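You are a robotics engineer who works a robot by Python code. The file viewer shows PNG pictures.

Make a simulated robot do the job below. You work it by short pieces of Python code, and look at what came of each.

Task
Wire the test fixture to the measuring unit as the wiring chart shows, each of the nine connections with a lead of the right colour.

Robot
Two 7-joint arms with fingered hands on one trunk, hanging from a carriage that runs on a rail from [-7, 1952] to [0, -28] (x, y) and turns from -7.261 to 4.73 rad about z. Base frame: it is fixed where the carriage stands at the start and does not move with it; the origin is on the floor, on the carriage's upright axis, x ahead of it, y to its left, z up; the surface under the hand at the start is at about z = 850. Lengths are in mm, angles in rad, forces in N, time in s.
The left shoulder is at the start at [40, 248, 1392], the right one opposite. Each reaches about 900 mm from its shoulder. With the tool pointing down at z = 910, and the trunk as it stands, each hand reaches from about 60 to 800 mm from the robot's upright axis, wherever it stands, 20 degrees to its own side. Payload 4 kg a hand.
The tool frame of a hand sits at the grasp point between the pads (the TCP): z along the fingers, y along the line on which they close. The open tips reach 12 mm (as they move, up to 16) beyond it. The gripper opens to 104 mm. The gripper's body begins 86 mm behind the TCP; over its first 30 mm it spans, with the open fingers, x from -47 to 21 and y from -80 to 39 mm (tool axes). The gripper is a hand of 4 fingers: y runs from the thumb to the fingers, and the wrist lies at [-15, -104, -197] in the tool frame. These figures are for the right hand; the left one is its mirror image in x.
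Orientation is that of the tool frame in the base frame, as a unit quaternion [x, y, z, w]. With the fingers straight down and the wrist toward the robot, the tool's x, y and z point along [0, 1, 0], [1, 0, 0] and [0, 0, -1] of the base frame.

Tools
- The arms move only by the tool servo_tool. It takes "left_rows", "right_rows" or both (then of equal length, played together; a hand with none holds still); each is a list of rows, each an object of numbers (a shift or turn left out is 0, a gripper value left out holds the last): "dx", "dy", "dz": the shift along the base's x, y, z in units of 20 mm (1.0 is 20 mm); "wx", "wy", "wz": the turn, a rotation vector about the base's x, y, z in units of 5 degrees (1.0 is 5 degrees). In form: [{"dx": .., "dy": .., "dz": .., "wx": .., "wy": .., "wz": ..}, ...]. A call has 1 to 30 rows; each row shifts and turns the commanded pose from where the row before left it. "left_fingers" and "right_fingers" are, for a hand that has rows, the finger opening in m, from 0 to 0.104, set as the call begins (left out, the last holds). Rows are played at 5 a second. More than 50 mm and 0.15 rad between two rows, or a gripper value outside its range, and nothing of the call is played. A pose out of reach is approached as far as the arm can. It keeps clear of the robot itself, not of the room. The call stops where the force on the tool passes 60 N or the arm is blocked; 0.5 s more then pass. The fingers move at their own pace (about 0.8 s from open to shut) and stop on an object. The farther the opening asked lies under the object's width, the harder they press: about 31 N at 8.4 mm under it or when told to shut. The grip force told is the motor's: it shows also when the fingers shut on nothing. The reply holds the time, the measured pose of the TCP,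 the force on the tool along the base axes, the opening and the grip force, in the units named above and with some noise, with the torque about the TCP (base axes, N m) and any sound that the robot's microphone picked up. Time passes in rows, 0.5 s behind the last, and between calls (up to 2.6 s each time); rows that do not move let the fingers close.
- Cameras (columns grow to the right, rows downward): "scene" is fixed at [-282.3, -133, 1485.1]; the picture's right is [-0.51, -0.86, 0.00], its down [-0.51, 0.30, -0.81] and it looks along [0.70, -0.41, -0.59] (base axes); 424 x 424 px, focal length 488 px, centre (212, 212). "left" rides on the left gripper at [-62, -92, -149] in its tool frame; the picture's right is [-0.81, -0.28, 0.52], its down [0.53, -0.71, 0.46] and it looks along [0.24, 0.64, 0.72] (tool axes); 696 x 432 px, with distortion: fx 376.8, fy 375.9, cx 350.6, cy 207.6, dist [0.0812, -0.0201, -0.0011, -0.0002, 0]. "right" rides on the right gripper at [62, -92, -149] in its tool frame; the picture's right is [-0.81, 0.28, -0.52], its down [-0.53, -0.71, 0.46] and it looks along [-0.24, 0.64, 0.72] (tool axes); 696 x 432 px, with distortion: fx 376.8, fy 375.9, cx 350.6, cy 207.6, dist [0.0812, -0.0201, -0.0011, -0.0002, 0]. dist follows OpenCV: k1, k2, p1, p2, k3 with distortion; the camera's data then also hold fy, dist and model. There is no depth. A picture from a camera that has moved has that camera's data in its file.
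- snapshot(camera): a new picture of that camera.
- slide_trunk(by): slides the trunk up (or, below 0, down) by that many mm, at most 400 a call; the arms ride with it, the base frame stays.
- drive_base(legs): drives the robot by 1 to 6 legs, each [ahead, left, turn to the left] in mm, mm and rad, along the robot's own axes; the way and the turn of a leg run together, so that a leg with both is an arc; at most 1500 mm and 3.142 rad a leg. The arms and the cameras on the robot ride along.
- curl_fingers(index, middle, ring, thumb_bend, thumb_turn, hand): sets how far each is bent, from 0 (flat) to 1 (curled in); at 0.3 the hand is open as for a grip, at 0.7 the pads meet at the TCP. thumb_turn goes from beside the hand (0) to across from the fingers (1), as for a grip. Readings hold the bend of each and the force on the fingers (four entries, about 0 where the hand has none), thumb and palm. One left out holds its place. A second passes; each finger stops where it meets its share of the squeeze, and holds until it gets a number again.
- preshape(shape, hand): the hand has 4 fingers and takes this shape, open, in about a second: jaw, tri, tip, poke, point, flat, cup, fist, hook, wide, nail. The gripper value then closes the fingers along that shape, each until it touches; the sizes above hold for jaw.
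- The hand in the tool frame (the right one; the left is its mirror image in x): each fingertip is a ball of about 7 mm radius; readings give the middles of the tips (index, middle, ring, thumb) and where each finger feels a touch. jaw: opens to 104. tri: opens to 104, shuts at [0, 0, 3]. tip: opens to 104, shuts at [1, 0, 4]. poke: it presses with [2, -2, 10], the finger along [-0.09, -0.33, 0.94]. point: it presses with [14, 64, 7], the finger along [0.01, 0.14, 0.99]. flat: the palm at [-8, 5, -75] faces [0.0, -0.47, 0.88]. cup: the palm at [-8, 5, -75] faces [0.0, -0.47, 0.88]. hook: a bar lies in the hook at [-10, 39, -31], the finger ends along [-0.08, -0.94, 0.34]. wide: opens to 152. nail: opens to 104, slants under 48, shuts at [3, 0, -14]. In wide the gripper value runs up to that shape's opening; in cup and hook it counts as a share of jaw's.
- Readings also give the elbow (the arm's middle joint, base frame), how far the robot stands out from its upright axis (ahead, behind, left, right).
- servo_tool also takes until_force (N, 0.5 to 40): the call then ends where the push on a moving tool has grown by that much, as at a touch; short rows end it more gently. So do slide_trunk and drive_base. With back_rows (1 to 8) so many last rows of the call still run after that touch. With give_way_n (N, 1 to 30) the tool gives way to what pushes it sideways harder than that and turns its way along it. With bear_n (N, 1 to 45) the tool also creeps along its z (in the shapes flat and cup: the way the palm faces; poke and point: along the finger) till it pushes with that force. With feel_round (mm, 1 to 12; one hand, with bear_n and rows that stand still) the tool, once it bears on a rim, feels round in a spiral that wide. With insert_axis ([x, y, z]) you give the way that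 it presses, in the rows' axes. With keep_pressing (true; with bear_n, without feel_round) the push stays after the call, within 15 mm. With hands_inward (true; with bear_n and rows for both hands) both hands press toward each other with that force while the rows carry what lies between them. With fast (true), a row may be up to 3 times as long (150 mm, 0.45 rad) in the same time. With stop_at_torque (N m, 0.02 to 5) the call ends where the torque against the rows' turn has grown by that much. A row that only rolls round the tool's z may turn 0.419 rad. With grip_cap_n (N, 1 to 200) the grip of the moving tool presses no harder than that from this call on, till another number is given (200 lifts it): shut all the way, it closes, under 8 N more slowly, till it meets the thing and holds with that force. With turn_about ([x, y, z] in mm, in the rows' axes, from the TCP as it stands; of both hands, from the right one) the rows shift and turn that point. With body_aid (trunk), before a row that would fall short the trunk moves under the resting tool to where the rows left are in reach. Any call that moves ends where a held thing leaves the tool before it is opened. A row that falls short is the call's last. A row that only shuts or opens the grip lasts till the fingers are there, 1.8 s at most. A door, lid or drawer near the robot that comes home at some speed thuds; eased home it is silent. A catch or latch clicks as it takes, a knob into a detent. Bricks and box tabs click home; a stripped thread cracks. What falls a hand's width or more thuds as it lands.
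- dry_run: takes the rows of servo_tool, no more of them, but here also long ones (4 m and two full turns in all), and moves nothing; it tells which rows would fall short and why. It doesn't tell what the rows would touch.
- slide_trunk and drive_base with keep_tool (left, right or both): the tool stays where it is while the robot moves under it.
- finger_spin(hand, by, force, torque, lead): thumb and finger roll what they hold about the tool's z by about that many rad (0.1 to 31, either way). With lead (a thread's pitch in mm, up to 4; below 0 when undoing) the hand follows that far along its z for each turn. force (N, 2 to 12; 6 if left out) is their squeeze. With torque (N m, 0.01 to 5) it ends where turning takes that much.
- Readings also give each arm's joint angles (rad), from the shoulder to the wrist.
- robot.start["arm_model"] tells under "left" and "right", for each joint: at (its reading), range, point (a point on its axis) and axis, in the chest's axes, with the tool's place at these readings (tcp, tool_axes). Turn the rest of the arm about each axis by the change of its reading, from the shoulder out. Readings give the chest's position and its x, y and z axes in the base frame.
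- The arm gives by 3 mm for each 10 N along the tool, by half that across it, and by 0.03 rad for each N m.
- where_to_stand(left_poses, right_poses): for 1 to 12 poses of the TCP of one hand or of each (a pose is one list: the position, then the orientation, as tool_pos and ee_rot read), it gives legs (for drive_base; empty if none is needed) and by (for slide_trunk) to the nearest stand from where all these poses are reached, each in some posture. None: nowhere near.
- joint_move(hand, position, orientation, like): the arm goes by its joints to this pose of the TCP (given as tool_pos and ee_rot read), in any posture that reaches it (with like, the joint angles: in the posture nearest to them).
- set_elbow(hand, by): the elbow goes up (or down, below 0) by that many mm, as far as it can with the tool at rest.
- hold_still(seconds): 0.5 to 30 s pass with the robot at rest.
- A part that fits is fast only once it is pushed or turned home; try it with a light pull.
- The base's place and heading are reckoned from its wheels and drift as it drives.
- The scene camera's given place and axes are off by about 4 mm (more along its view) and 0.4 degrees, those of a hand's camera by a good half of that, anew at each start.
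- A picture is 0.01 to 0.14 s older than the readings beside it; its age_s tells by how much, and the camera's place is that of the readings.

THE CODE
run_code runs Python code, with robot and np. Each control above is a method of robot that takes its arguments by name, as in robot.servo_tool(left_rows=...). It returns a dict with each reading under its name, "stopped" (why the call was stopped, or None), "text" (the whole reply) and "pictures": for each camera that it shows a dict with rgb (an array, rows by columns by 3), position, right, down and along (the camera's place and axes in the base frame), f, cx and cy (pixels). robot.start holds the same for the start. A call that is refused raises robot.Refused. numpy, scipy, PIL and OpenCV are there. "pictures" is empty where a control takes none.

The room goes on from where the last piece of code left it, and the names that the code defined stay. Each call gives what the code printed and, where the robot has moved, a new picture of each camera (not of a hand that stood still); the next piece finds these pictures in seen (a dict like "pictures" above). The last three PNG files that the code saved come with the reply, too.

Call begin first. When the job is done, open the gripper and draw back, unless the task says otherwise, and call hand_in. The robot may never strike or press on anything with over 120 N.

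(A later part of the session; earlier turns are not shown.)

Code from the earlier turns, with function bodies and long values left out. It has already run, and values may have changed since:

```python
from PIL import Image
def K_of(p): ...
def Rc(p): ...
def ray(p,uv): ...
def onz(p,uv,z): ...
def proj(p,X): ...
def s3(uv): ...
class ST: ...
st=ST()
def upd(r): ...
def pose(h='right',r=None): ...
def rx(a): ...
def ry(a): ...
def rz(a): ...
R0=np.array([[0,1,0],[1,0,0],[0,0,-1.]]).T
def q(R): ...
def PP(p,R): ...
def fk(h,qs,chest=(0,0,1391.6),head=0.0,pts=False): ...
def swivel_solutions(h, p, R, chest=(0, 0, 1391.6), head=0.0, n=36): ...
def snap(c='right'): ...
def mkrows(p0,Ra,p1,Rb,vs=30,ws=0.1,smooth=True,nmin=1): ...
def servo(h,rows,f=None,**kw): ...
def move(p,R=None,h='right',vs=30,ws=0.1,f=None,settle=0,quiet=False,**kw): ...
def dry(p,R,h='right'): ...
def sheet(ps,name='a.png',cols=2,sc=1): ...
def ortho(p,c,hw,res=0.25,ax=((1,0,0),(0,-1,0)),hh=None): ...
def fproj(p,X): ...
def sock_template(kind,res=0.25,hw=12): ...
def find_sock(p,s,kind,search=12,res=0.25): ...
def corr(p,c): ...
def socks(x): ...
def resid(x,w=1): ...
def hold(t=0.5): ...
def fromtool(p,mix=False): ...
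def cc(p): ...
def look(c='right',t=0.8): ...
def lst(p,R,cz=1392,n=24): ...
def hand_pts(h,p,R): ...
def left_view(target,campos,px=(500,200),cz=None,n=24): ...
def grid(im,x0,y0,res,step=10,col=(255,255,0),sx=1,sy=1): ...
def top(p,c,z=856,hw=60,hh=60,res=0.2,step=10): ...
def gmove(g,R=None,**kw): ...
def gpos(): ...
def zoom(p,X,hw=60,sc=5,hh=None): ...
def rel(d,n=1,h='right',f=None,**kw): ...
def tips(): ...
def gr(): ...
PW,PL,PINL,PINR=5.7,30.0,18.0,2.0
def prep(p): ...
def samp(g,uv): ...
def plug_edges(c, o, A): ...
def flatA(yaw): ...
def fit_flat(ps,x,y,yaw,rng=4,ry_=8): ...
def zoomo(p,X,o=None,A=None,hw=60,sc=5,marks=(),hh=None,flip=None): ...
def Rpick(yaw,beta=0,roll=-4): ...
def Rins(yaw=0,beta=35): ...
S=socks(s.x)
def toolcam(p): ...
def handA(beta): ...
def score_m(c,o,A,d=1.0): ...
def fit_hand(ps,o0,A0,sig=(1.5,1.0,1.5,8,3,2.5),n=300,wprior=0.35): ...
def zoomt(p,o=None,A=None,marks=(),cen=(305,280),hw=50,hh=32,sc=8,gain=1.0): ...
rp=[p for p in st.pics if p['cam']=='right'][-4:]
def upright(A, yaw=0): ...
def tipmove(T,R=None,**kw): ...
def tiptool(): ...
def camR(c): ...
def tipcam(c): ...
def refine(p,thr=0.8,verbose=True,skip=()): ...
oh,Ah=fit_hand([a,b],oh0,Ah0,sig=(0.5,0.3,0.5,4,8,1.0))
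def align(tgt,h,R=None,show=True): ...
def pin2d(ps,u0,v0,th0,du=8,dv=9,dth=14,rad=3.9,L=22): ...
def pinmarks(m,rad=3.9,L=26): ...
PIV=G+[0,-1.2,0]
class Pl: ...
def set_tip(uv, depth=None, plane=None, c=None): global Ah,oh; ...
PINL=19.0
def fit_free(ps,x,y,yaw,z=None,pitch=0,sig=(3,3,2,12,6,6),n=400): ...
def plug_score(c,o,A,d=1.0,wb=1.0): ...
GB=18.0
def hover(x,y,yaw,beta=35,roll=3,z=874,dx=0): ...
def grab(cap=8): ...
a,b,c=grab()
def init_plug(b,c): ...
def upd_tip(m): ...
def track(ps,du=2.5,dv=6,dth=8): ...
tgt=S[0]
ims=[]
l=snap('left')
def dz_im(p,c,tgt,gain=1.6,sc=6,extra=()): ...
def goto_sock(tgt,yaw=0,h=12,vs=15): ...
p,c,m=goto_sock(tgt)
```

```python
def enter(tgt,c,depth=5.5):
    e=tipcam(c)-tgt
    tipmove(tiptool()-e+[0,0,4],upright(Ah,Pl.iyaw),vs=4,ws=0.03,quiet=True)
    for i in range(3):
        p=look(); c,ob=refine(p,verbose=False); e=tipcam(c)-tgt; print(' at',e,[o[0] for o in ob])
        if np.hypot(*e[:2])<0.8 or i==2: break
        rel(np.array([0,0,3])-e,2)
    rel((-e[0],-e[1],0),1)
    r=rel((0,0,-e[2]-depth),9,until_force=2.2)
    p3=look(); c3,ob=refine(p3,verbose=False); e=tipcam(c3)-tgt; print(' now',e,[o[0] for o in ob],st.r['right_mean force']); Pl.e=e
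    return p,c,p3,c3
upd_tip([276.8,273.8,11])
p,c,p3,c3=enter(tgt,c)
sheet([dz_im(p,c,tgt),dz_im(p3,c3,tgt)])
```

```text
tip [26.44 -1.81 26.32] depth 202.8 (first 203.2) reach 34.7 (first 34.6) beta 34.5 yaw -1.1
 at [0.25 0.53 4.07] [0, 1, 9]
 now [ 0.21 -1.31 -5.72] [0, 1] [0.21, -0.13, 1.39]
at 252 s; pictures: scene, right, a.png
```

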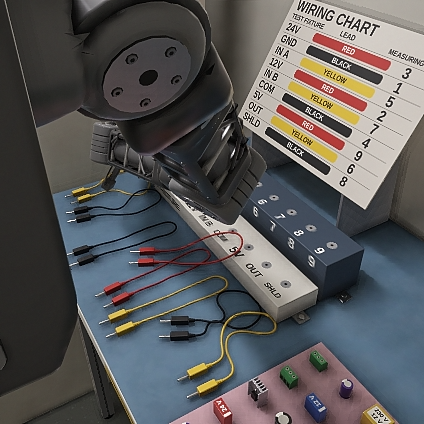

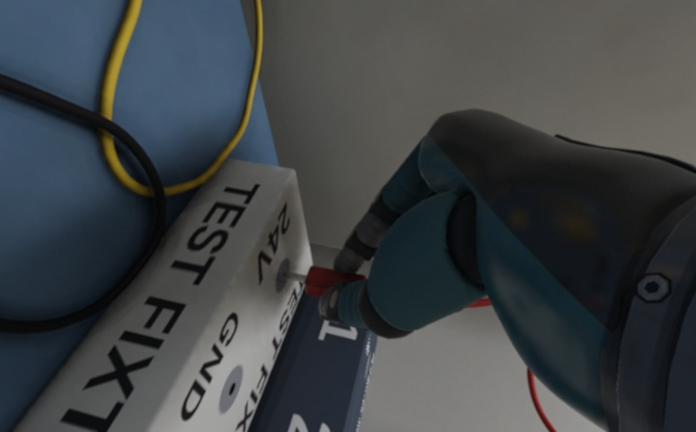

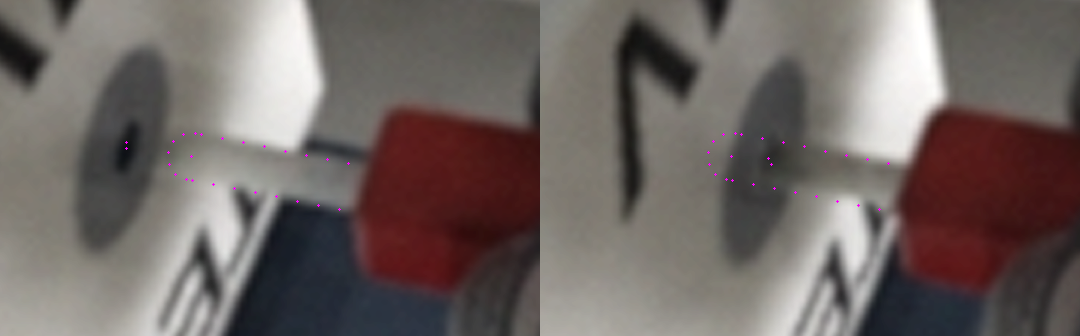

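```python
def heard(r): return [l for l in r['text'].split('\n') if l.startswith('heard')]
def push(cap=14,fmax=17,maxd=24,step=2.0):
    z0=tiptool()[2]; ims=[]; F=np.array(st.r.get('right_mean force',[0,0,0])); ok=False
    for i in range(18):
        d=np.clip(F[:2]*0.35,-0.7,0.7)
        kw=dict(grip_cap_n=cap) if i==1 else {}
        r=servo('right',[dict(dx=d[0]/40,dy=d[1]/40,dz=-step/40)]*2+[{}]*3,0.0 if i==1 else None,**kw); F=np.array(r.get('right_mean force',r['right_wrist_force'])); T=np.array(r['right_fingertips']); h=heard(r)
        print('  %.1f'%(tiptool()[2]-z0),F,T[0],T[3],r['right_finger forces'][0],r['right_finger forces'][4],h)
        ims.append(zoomt(snap(),gain=1.6,cen=(315,280),sc=3))
        if any('snap' in x for x in h): ok=True; break
        if F[2]>fmax or z0-tiptool()[2]>maxd or abs(T[0,0]-T[3,0])>8 or r['stopped']: break
    if ok:
        r=servo('right',[dict(dz=-1.5/40)]*2+[{}]*3); print('  seat',r['right_mean force'],heard(r)); ims.append(zoomt(snap(),gain=1.6,cen=(315,280),sc=3))
    return ok,ims
ok,ims=push(); sheet(ims,cols=5)
```

```text
-0.8 [0.55 0.28 2.66] [ 1.3 10.8  4.9] [ -0.6 -10.1   2.7] 9.2 8.7 []
  -0.3 [ 0.96 -0.9   5.89] [6.3 9.1 5.2] [ 0.2 -9.8  3. ] 15.3 15.5 []
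  -4.5 [-0.27  0.07  6.4 ] [2.6 9.8 5.7] [ 1.9 -9.8  3.7] 14.5 15.7 []
  -6.2 [-1.52  0.07  4.91] [2.6 9.8 5.7] [ 1.9 -9.8  3.7] 14.5 16.0 []
  -7.0 [-2.02 -0.23  7.02] [2.6 9.8 5.7] [  1.7 -10.3   3. ] 14.8 16.6 []
  -8.2 [-2.1   0.65  8.89] [2.6 9.8 5.7] [  1.7 -10.3   3. ] 14.6 17.0 []
  -8.0 [-1.29  0.37  9.79] [2.6 9.8 5.7] [  1.7 -10.3   3. ] 14.8 16.6 []
  -7.6 [-1.84  0.19 11.95] [2.6 9.8 5.7] [  1.7 -10.3   3. ] 14.7 17.1 []
  -14.4 [-1.29 -0.32  9.53] [ 1.7 10.1  5.1] [  1.7 -10.3   3. ] 14.7 16.3 ['heard: snap']
  seat [-1.36, -0.31, 13.18] []
at 264 s; pictures: scene, right, a.png
```

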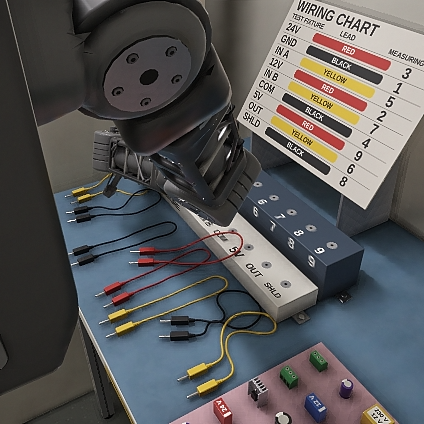

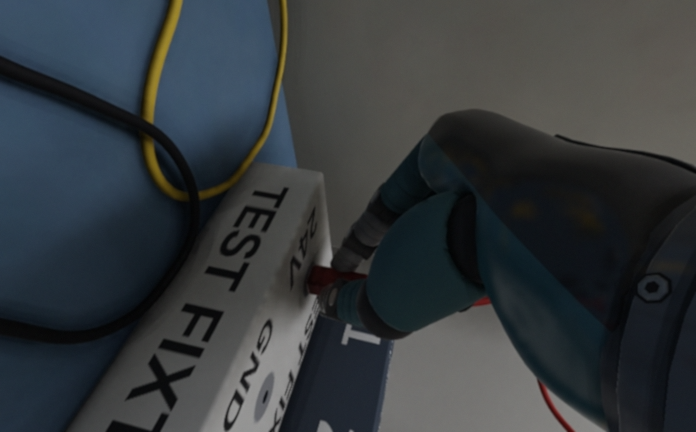

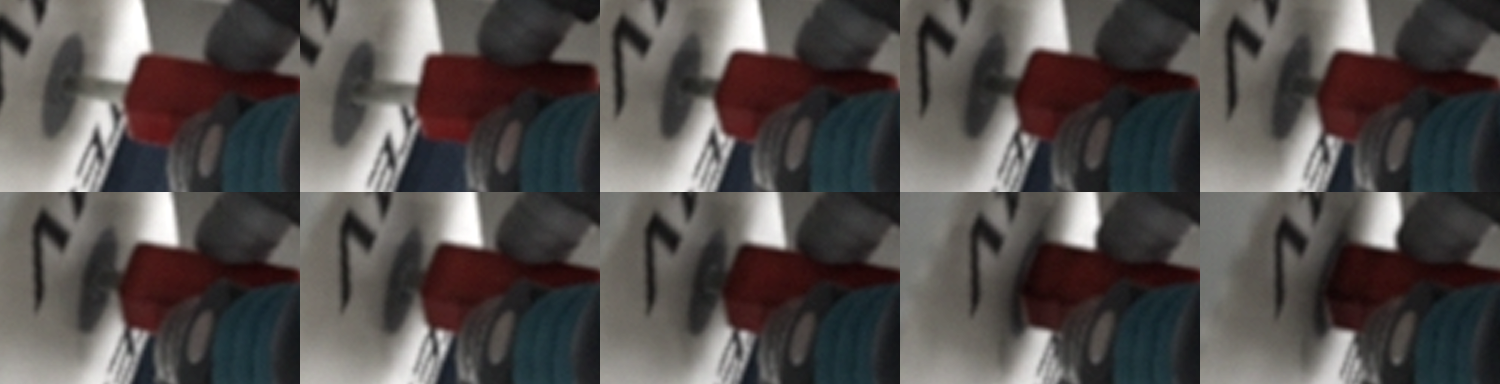

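```python
def release():
    rel((0,0,4),2)
    servo('right',[{}]*3,0.024)
    R=pose()[1]
    r=rel(-R[:,2]*35,4,until_force=4)
    r=rel(rz(Pl.iyaw)@[-25,35,20],4,until_force=4); return look()
a=release(); gr()
move((540,-400,1000),Rins(0)); b=look()
pl_,Rl=pose('left'); move(pl_+[0,30,70],rx(-8)@Rl,h='left'); l=look('left')
sheet([a,b,l['rgb'][::-1,::-1]])
```

```text
open 22.6 grip 0.0 [0.0, 0.0, 0.0, 0.0, 0.1, 0.0] tips [-0.1 20.2  4.3] [ -8.3  -3.6 -46.7] [ -0.2 -20.9   2.5] None F [-0.2, 0.14, 0.17]
right at [ 541.  -398.3  999.8] err [ 1.   1.7 -0.2] 0.47 deg F [0.3, -0.6, 0.6] q [ 0.2   0.57 -0.51  1.76 -0.47 -1.41  0.23] el [121.9, -409.6, 1123.5]
left at [ 402.5 -172.9 1075. ] err [2.1 0.  0.1] 0.18 deg F [-0.4, -0.8, -0.2] q [ 1.24  0.43 -1.93  1.78  0.22  0.17 -1.11] el [326.1, 356.9, 1283.7]
at 277 s; pictures: scene, right, left, a.png
```

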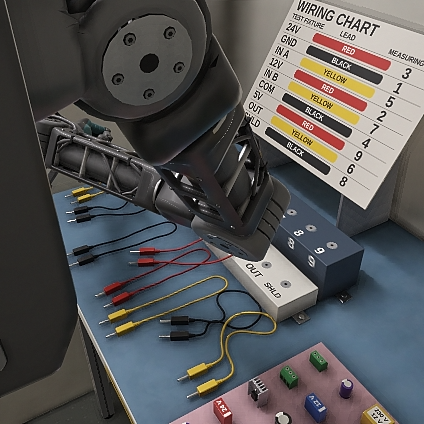

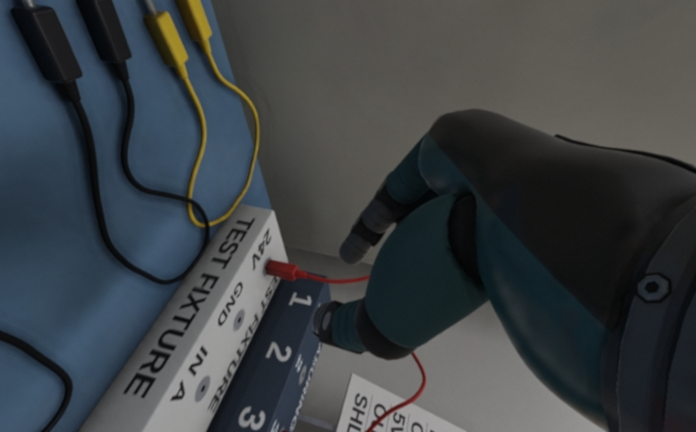

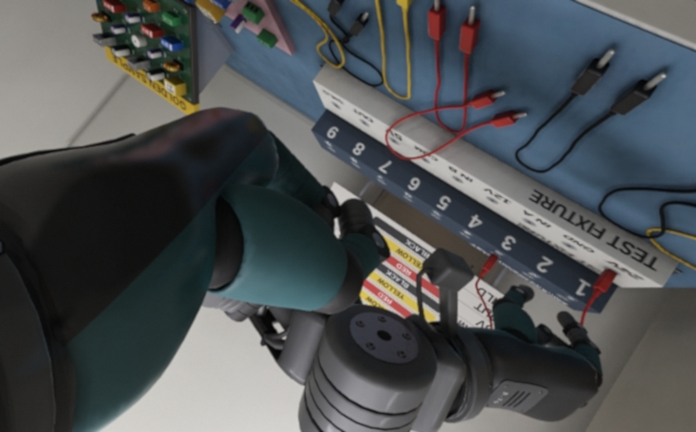

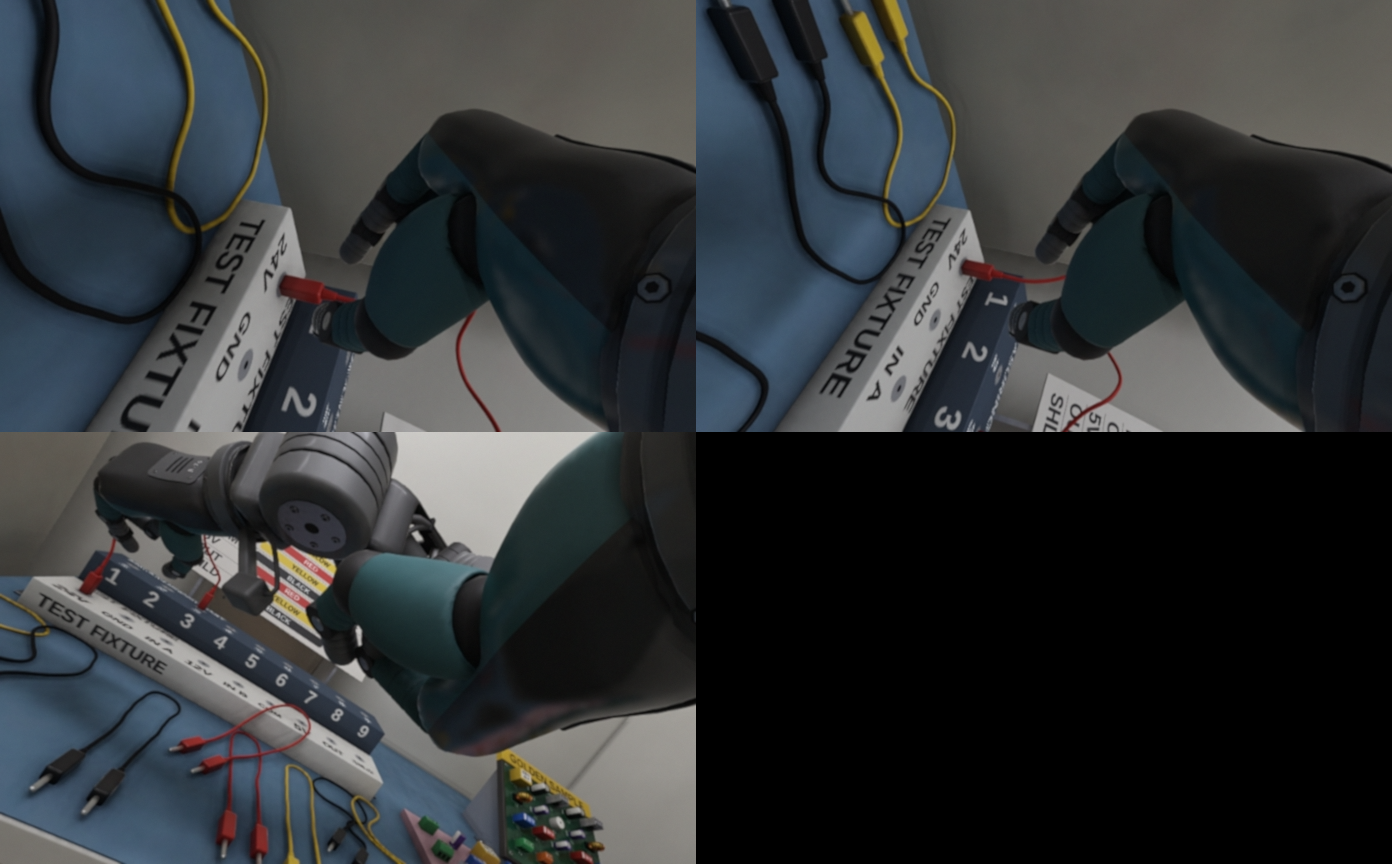

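```python
pl_,Rl=pose('left'); move(pl_+[0,90,0],h='left')
gmove((590,-370,950),Rpick(0,10,0),f=0.019,grip_cap_n=5); a=look()
for x,y,w in ((609,-320,-8),(577,-315,-8),(678,-340,3),(646,-342,3)):
    v,o,A,sc=fit_flat([a],x,y,w,rng=6); print(v,round(sc,1))
v,o,A,sc=fit_flat([a],609,-320,-8,rng=6)
p,o,A=hover(*v)
sheet([zoomo(p,o,o,A)],cols=1)
```

```text
left at [ 401.   -82.2 1073.8] err [-1.8  0.8 -0.7] 0.20 deg F [0.0, 0.5, 0.1] q [ 1.28  0.68 -1.99  1.91  0.15  0.29 -1.11] el [296.2, 429.4, 1302.2]
right at [ 589.6 -371.2  953.8] err [-0.4  -0.3   0.41] 0.36 deg F [0.0, -0.9, 0.5] q [ 0.23  0.51 -0.05  1.5   0.67 -1.06  0.03] el [132.7, -407.0, 1122.6]
[ 607.6  -321.16  -10.45] 33.0
[ 575.89 -316.05  -10.48] 26.6
[ 678.26 -339.37    2.92] 34.5
[ 646.32 -341.9     3.78] 34.4
plug [ 607.65 -321.44   -9.97] score 23.5 shift [ -1.23   0.26 -18.14] gpos [ 608.86 -323.27  874.4 ] gcam [ 608.36 -324.65  873.64]
at 285 s; pictures: scene, right, left, a.png
```

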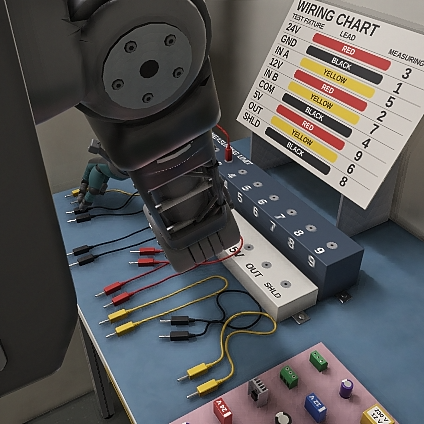

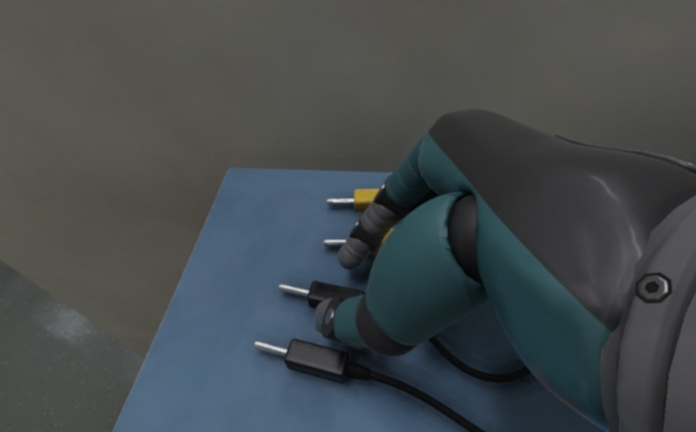

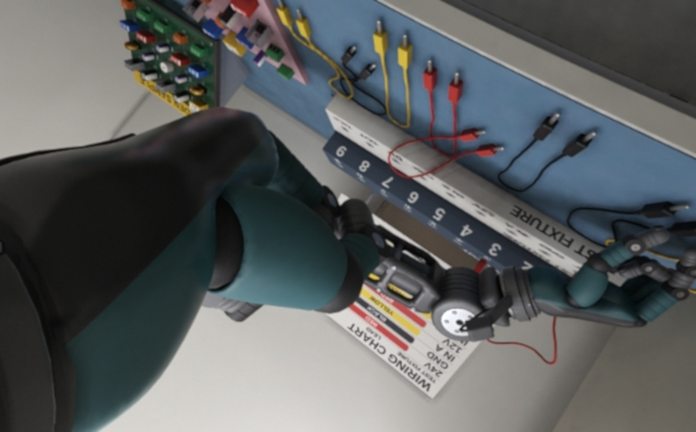

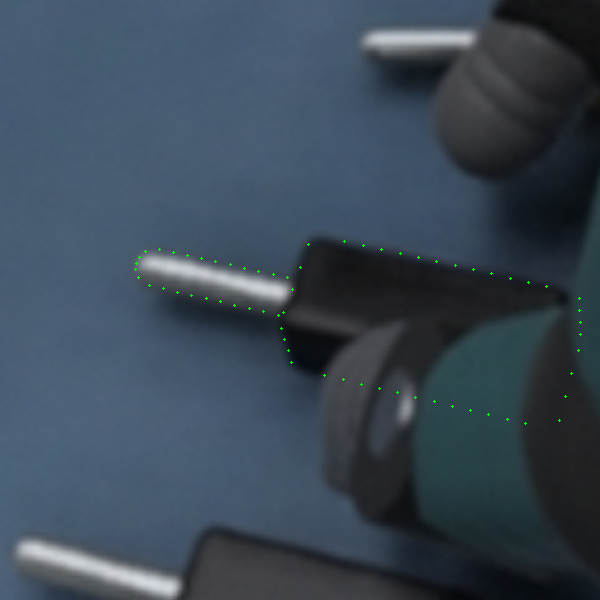

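```python
Pl.d[0]+=1.2
a,b,c=grab(); init_plug(b,c)
ims=[zoomt(x,cen=(315,280),hw=55,hh=35,sc=4) for x in (a,b,c)]
def carry(way):
    out=[]
    for g,R in way:
        r=gmove(g,R,vs=15,ws=0.07,quiet=True); p=look(); gr(); m,sc=track([p]); out.append(zoomt(p,marks=pinmarks(m),gain=1.5,cen=(315,280),hw=55,hh=35,sc=4)); Pl.last=(p,m,sc)
        if r['stopped'] or st.r['right_finger forces'][0]<2: break
    return out
ims+=carry([((605,-350,910),rx(0)@R0),((590,-400,945),rz(10)@rx(-35)@R0),((575,-470,985),Rins(25))])
sheet(ims,cols=3); l=snap('left'); Image.fromarray(l['rgb'][::-1,::-1]).save('b.png')
```

```text
open 17.2 grip 0.1 [4.4, 0.0, 0.0, 0.1, 0.0, 0.1] tips [-0.4 15.   4.1] [ -9.2  -4.8 -47.6] [  0.2 -18.    3.1] [[-5.1, 15.9, 11.2], None, None, None] F [-0.28, -1.04, 2.22]
down [ 608.16 -321.54  859.82]
open 6.2 grip 5.6 [8.0, 0.0, 0.1, 0.1, 6.9, 0.0] tips [ 2.8 11.2  3.7] [ -7.6  -2.5 -57.7] [  0.2 -11.3   3.8] [[0.2, 7.8, 6.2], None, None, [-0.9, -6.8, 4.2]] F [0.59, -1.49, 3.75]
shut [ 608.96 -321.04  859.62]
open 6.2 grip 3.8 [4.6, 0.1, 0.0, 0.1, 4.7, 0.0] tips [ 0.8 10.9  3.7] [ -7.7  -2.8 -53.9] [  0.2 -11.3   3.8] [[0.5, 5.8, 4.2], None, None, [-0.3, -5.7, 3.0]] F [0.36, 0.17, -0.16]
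nominal [26.61 -1.07 26.91] seen [24.92 -0.07 25.65] used [24.89 -0.01 25.76] [281.18 272.04  13.58] 28.2
tip [24.59  1.57 25.76] depth 204.2 (first 203.4) reach 33.1 (first 33.2) beta 35.6 yaw 2.6
open 6.2 grip 3.4 [4.6, 0.0, 0.0, 0.1, 4.6, 0.0] tips [ 0.8 10.9  3.7] [ -7.7  -2.8 -53.9] [  0.2 -11.3   3.8] [[1.4, 6.3, 4.0], None, None, [-0.3, -6.2, 2.7]] F [-0.23, -0.22, 0.16]
pin [281.98 268.84  17.58] was [282.88 269.84  16.58] score 22.7
open 6.2 grip 3.5 [4.6, 0.1, 0.0, 0.0, 4.6, 0.0] tips [ 0.8 10.9  3.7] [ -7.7  -2.8 -53.9] [  0.2 -11.3   3.8] [[1.2, 5.7, 4.2], None, None, [-0.4, -5.3, 3.2]] F [-0.16, 0.09, -0.31]
pin [281.58 268.64  15.58] was [282.88 269.84  16.58] score 13.3
open 3.4 grip 3.4 [4.3, 0.0, 0.0, 0.0, 4.5, 0.0] tips [ 1.9 12.6  5.8] [ -8.3  -3.7 -53.7] [  0.7 -10.    2.6] [[0.9, 7.3, 5.8], None, None, [0.0, -4.8, 3.9]] F [-0.16, 0.11, -0.07]
pin [279.18 269.24  11.08] was [282.88 269.84  16.58] score 12.8
at 304 s; pictures: scene, right, a.png, b.png
```

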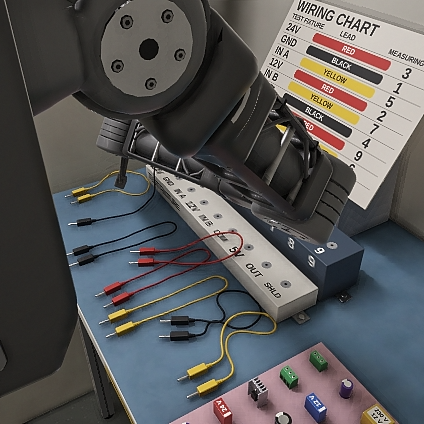

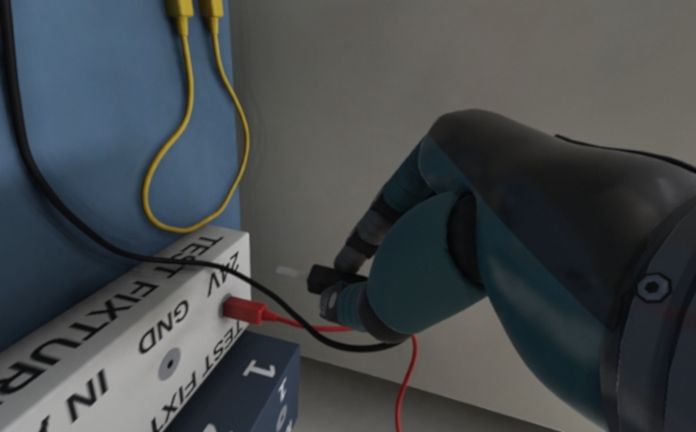

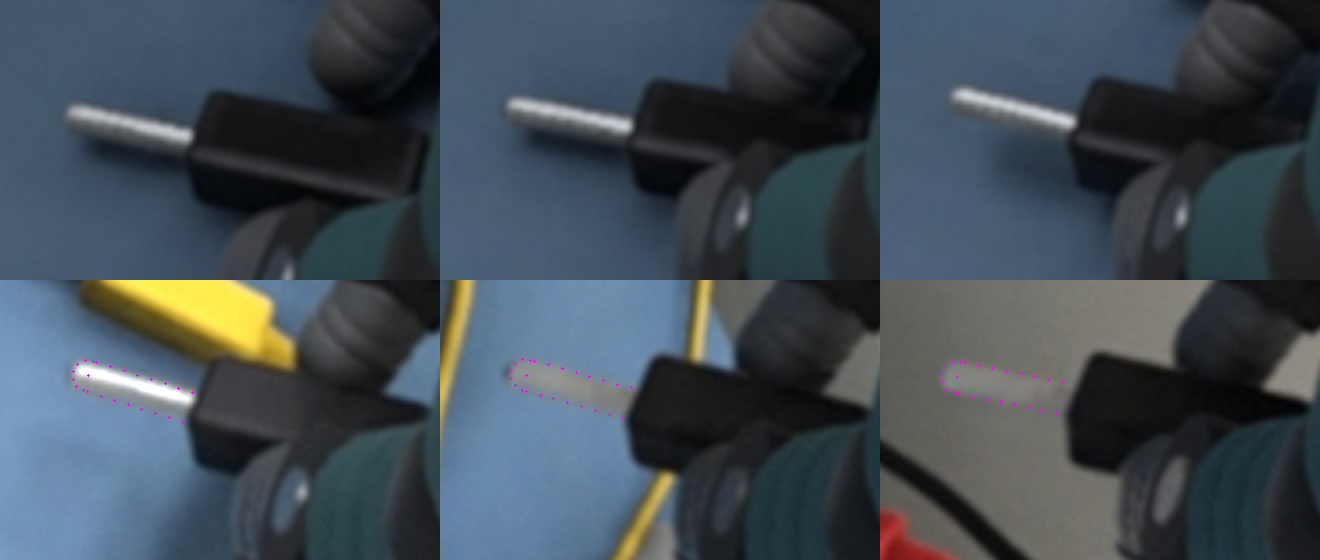

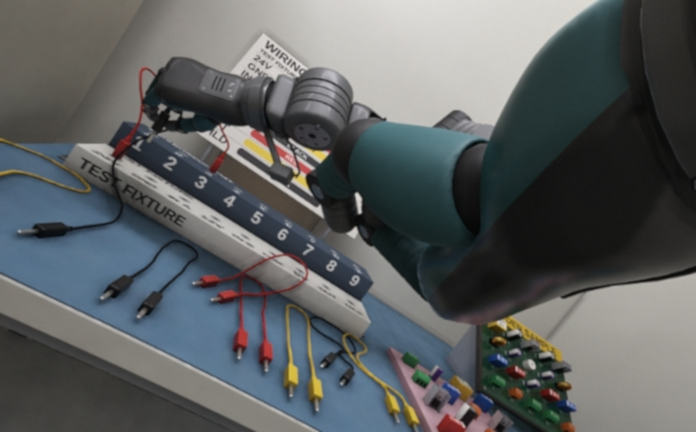

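```python
upd_tip([280.3,268.9,15])
tgt=S[9]; Ri=upright(Ah,25)
r=tipmove((585,-550,962),Ri,vs=12,until_force=3,quiet=True); a=look(); gr(); print(track([a]))
r=tipmove(tgt+[0,0,22],Ri,vs=10,until_force=3,quiet=True); b=look(); gr(); m,sc=track([b])
l=snap('left')
sheet([a,l['rgb'][::-1,::-1],zoomt(a,marks=pinmarks(m),gain=1.6,sc=6),zoomt(b,marks=pinmarks(m),gain=1.6,sc=6)])
```

```text
tip [26.18  0.93 25.07] depth 203.0 (first 203.4) reach 33.8 (first 33.2) beta 33.0 yaw 1.4
open 5.9 grip 3.2 [4.7, 0.1, 0.0, 0.0, 4.9, 0.0] tips [ 0.9 11.   4.2] [ -8.3  -3.7 -53.7] [  0.9 -11.2   2.5] [[1.0, 5.9, 4.0], None, None, [-0.2, -6.0, 3.4]] F [0.17, 0.25, -0.3]
pin [277.8 268.5  12.5] was [280.3 268.9  15. ] score 21.9
(array([277.8, 268.5,  12.5]), np.float64(21.91183975338936))
open 6.0 grip 3.2 [4.8, 0.0, 0.1, 0.1, 4.8, 0.0] tips [ 0.9 11.   4.2] [ -8.3  -3.7 -53.7] [  0.1 -12.1   4. ] [[0.5, 5.9, 4.1], None, None, [0.1, -5.3, 2.9]] F [-0.14, 0.29, 0.04]
pin [277.8 264.7  17.5] was [280.3 268.9  15. ] score 30.5
at 313 s; pictures: scene, right, a.png
```

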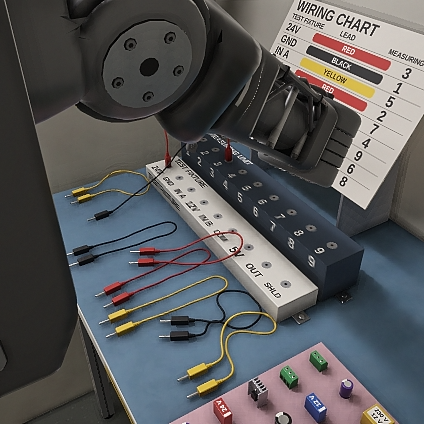

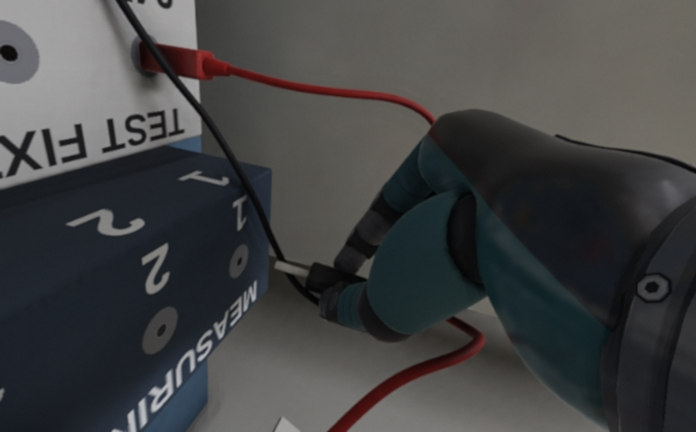

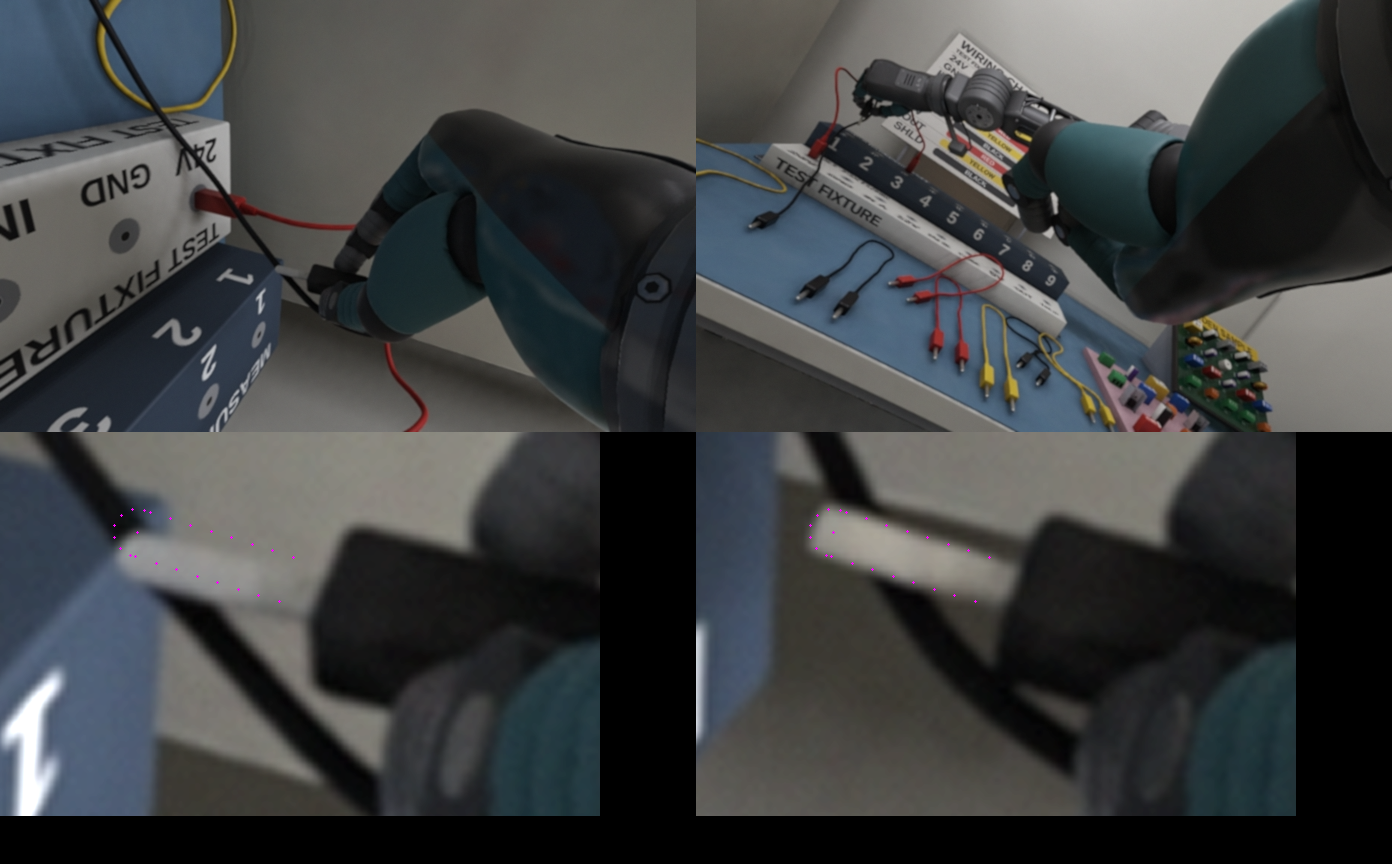

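```python
def upd_tip(m,sy=1.5,sp=2.5):
    tc=toolcam(rp[0]); d=ray(tc,[m[:2]])[0]; Pl.m=np.array(m)
    ts=np.arange(Pl.d0-25,Pl.d0+25,0.1); T=tc['position']+ts[:,None]*d; D=T-PIV; D0=Pl.T0-PIV
    rad=np.linalg.norm(D,axis=1)-np.linalg.norm(D0); yw=(T-Pl.T0)[:,1]
    pt=(np.arctan2(D[:,2],D[:,0])-np.arctan2(D0[2],D0[0]))*np.linalg.norm(D0)
    cost=(rad/0.8)**2+(yw/sy)**2+(pt/sp)**2
    set_tip(m[:2],ts[np.argmin(cost)])
for sy,sp in ((3,1.6),(1.5,2.5),(1,6)): upd_tip(m,sy,sp)
_=fit_hand([b],oh,Ah,sig=(0.7,0.7,0.7,8,8,2))
sheet([zoomt(b,oh,Ah,gain=2.5),zoomt(b,*_,gain=2.5),zoomt(c,gain=2.5),zoomo(l,gpos(),hw=32,hh=21,sc=12)])
```

```text
tip [28.61  1.54 23.69] depth 201.7 (first 203.4) reach 34.9 (first 33.2) beta 28.7 yaw 2.3
tip [28.92  0.64 22.05] depth 199.8 (first 203.4) reach 34.2 (first 33.2) beta 26.1 yaw 0.9
tip [29.17 -0.12 20.66] depth 198.2 (first 203.4) reach 33.6 (first 33.2) beta 23.9 yaw -0.4
fit [-29.7 -29.7 -29.7 -29.7] [ 0.27  0.08 -0.06  0.94 -2.15  1.32] tip [30.73  0.74 22.68] axis [0.9  0.02 0.44] beta 26.1 yaw 1.0
at 313 s; pictures: a.png
```

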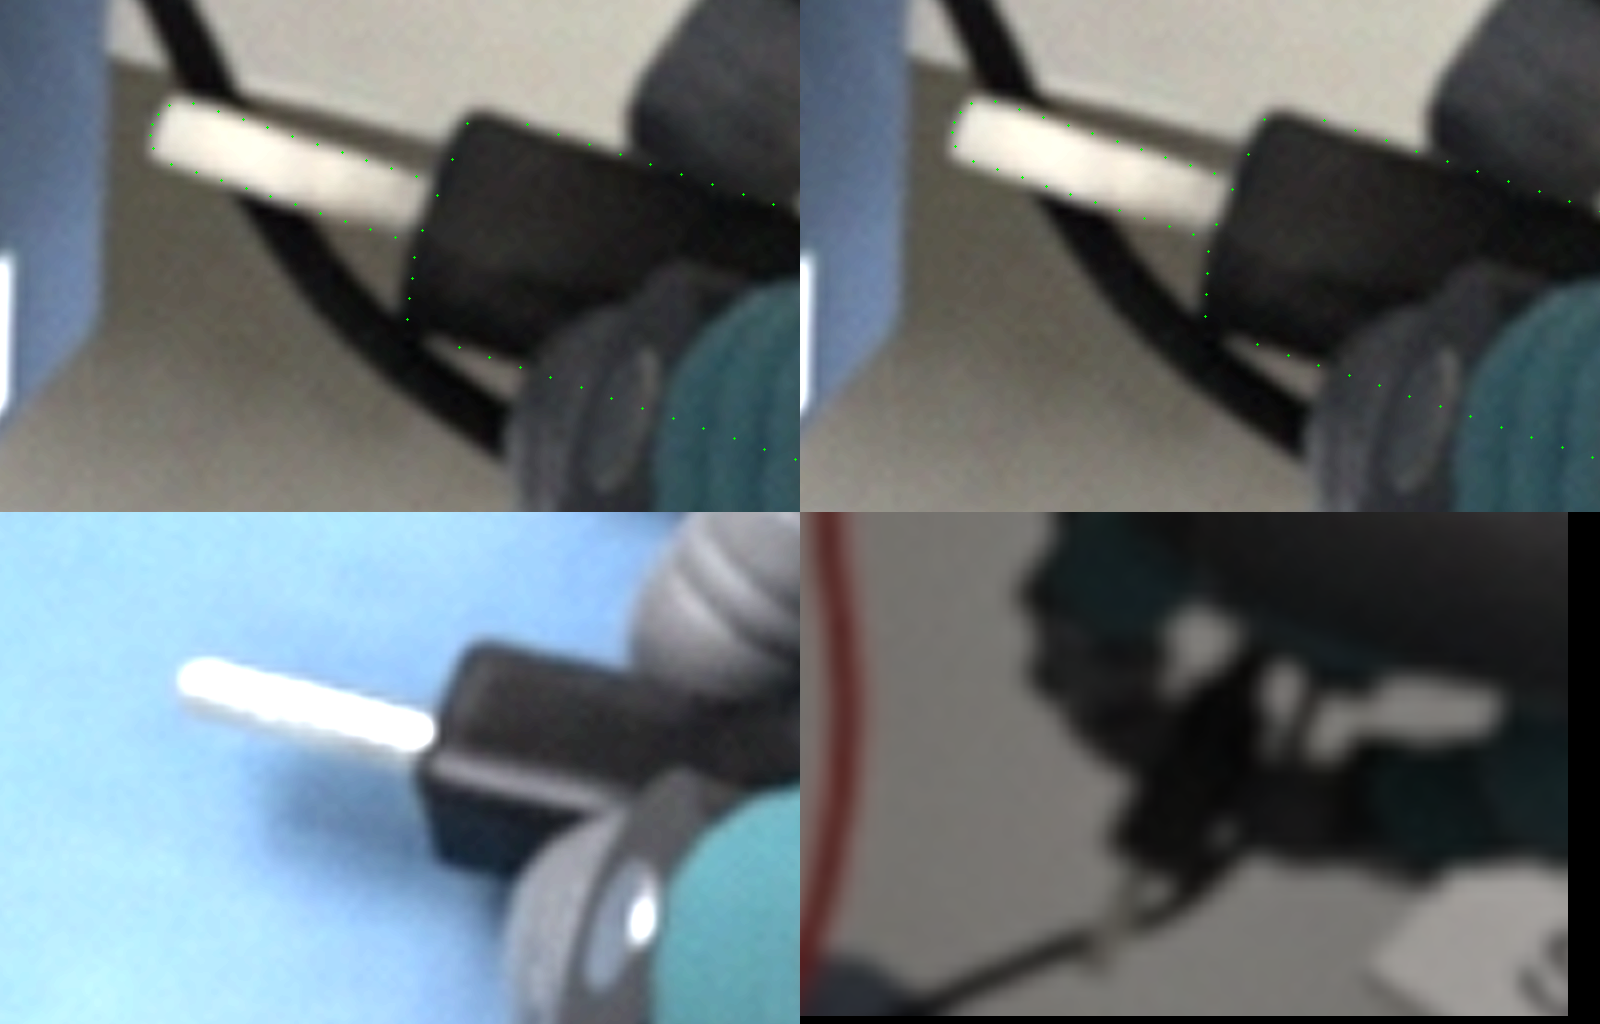

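```python
upd_tip(m)
Pl.iyaw=25
r=tipmove(tgt+[0,0,13],upright(Ah,25),vs=5,ws=0.04,quiet=True,until_force=4)
p=look(); c,ob=refine(p); m,sc=track([p],du=4); print('tip-target',tipcam(c)-tgt); gr()
_=fit_hand([p],oh,Ah,sig=(0.7,0.7,0.7,8,8,2))
sheet([dz_im(p,c,tgt),zoomt(p,*_,marks=pinmarks(m),gain=2,sc=6,hw=45,hh=28,cen=(290,270))])
```

```text
tip [28.92  0.64 22.05] depth 199.8 (first 203.4) reach 34.2 (first 33.2) beta 26.1 yaw 0.9
socks [9, 10] [0.96 0.88] x [-0.23 -0.65  0.38 -0.8   1.03  1.21] res [0.2  0.16]
pin [277.8 264.9  17. ] was [277.8 264.7  17.5] score 29.0
tip-target [ 2.27 -0.15 12.64]
open 6.0 grip 3.6 [4.8, 0.0, 0.1, 0.0, 5.0, 0.0] tips [ 0.9 11.   4.2] [ -8.3  -3.7 -53.7] [  0.1 -12.1   4. ] [[0.4, 6.9, 3.8], None, None, [-0.9, -6.1, 3.2]] F [-0.09, 0.09, -0.38]
fit [-27.8 -28.  -27.8 -27.8] [ 0.16  0.08  0.15 -0.31 -0.84  0.78] tip [30.56  1.22 23.57] axis [0.89 0.03 0.45] beta 27.0 yaw 1.7
at 316 s; pictures: scene, right, a.png
```

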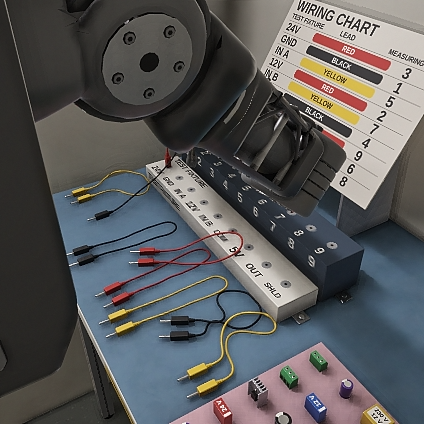

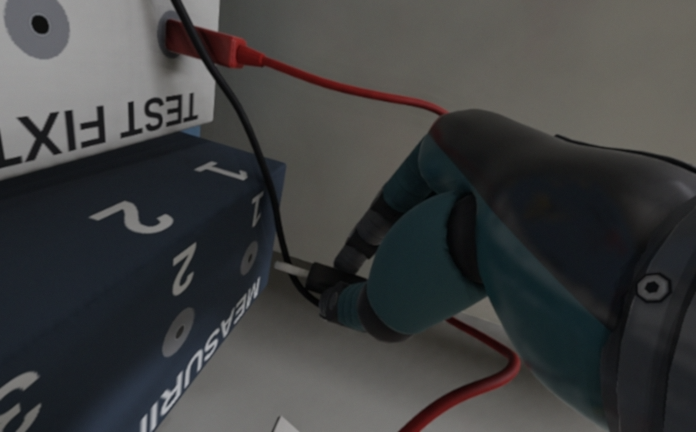

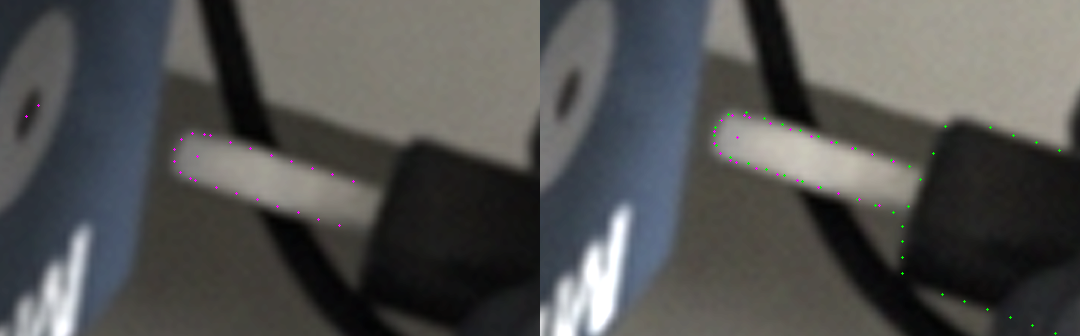

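```python
p,c,p3,c3=enter(tgt,c); gr()
sheet([dz_im(p,c,tgt,2),dz_im(p3,c3,tgt,2)])
```

```text
at [ 0.13 -0.19  5.12] [9, 10]
STOPPED: stopped in row 9 (right hand): the force on the tool changed by as much as was asked; the commanded pose now lies on the row's line, as far along as the tool got
 now [-0.23  0.02 -1.69] [10] [0.08, 0.41, 1.98]
open 4.7 grip 3.8 [7.9, 0.1, 0.1, 0.0, 7.4, 0.0] tips [ 1.1 10.9  3.8] [ -7.9  -2.6 -57.7] [ -0.1 -11.1   2.8] [[0.6, 6.4, 4.2], None, None, [-0.4, -6.7, 3.0]] F [0.08, 0.41, 1.98]
at 321 s; pictures: scene, right, a.png
```

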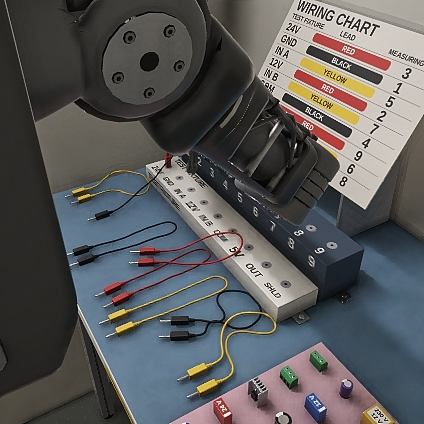

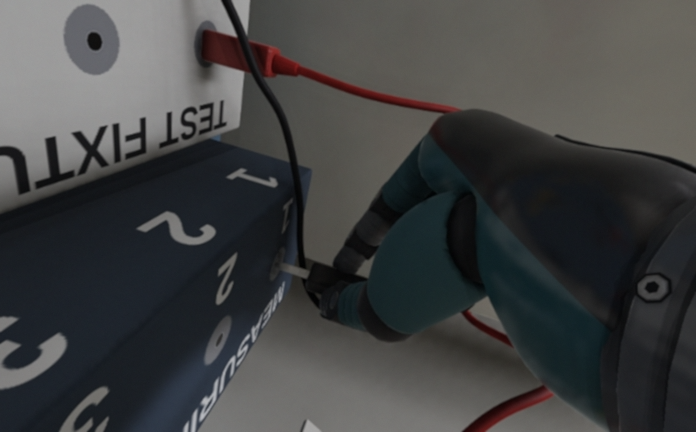

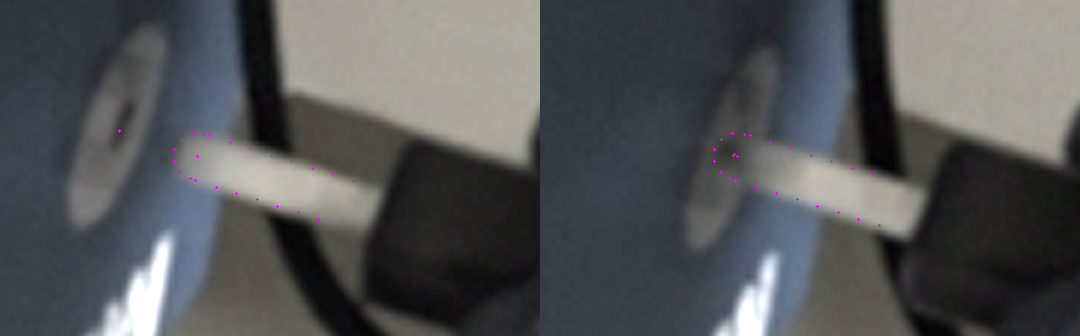

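```python
ims=[zoomt(p3,gain=2.5,cen=(285,266),hw=25,hh=22,sc=10,marks=fproj(c3,[tgt]))]
for i in range(2):
    r=servo('right',[dict(dz=-0.8/20)]+[{}]*5); p=snap(); c,ob=refine(p,verbose=False); print(tipcam(c)-tgt,[o[0] for o in ob],tiptool()-tgt); gr()
    ims.append(zoomt(p,gain=2.5,cen=(285,266),hw=25,hh=22,sc=10,marks=fproj(c,[tgt])))
sheet(ims,cols=3)
```

```text
[ 0.41 -0.32 -2.24] [10] [-1.31 -1.24 -2.53]
open 4.6 grip 7.9 [5.9, 0.1, 0.1, 0.0, 5.9, 0.0] tips [ 1.1 10.9  3.8] [ -7.2  -2.6 -56.1] [ -0.1 -11.1   2.8] [[1.2, 5.8, 4.1], None, None, [-0.8, -6.3, 3.1]] F [0.22, 0.13, 2.06]
[ 0.5  -0.15 -2.28] [10] [-1.21 -1.04 -2.63]
open 5.6 grip 8.1 [8.7, 0.0, 0.0, 0.0, 8.5, 0.1] tips [ 1.1 10.9  3.8] [ -8.1  -2.2 -57.6] [ -1.3 -10.9   3.2] [[0.4, 6.4, 3.9], None, None, [-1.0, -5.6, 2.7]] F [0.25, 0.21, 2.4]
at 324 s; pictures: scene, a.png
```

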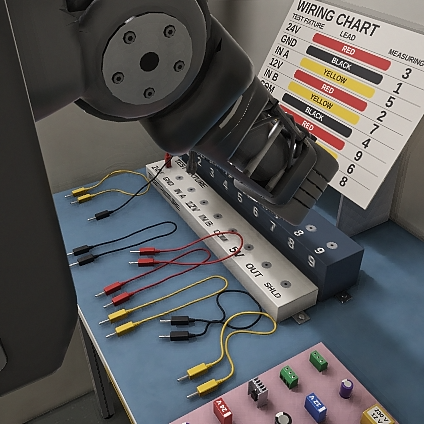

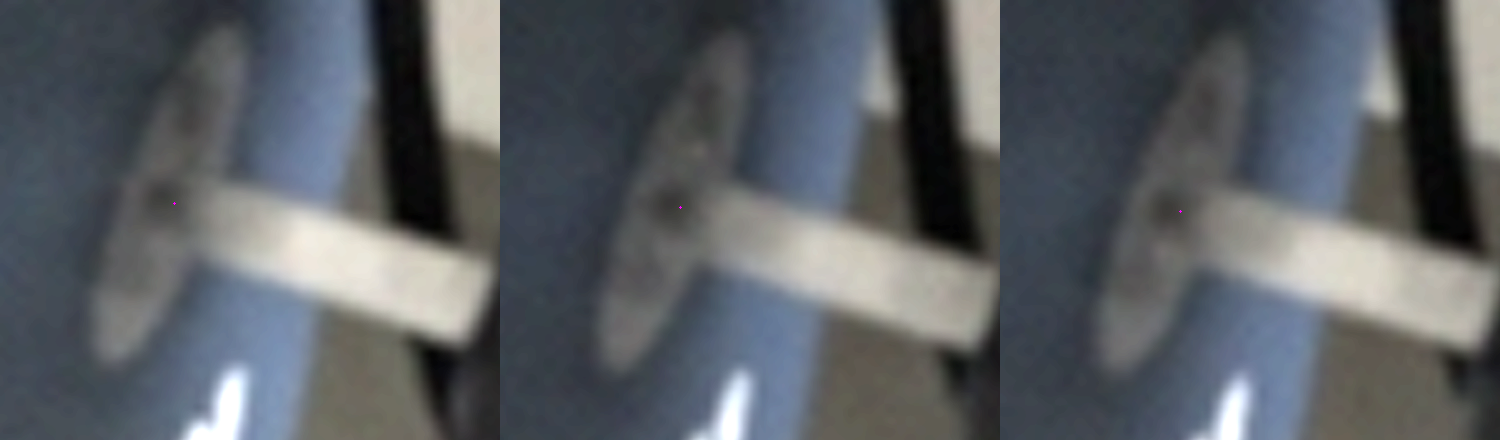

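```python
def refine2(p,tgt,k):
    return refine(p,thr=0.7)
c,ob=refine(p,thr=0.65)
print([ (k,round(float(find_sock(cc(p),S[k],'F' if k<9 else 'U',search=7)[1]),2)) for k in (0,1,9,10)])
print('contact if on plane',onz(c,[(278.4,265.0)],tgt[2]+2)[0]-tgt,'ray',ray(c,[(278.4,265)]))
rel((0,0,4),3); p=look(); c,ob=refine(p,thr=0.65); m,sc=track([p],du=3); print(tipcam(c)-tgt)
_=fit_hand([p],oh,Ah,sig=(1.2,0.7,1.2,8,10,3))
sheet([zoomt(p,*_,gain=2.5,cen=(295,268),hw=40,hh=25,sc=10,marks=np.r_[fproj(c,[tgt]),pinmarks(m)])],cols=1)
```

```text
socks [0, 10] [0.77 0.89] x [ 1.13 -1.6  -2.36  1.36  0.81  3.63] res [0.15 0.08]
[(0, 0.77), (1, 0.67), (9, 0.48), (10, 0.89)]
contact if on plane [-4.38  4.17  2.  ] ray [[ 0.78 -0.57 -0.24]]
socks [10] [0.87] x [ 0.82 -1.04  0.63  1.24  1.06  0.07] res [0.03]
pin [282.  261.9  21.5] was [277.8 264.7  17.5] score 23.0
[ 0.03  0.19 -0.16]
fit [-22. -22. -22. -22.] [-0.35  0.3  -0.3   3.49 -0.12  3.25] tip [30.41  2.89 22.56] axis [0.89 0.07 0.44] beta 26.3 yaw 4.1
at 326 s; pictures: scene, a.png
```

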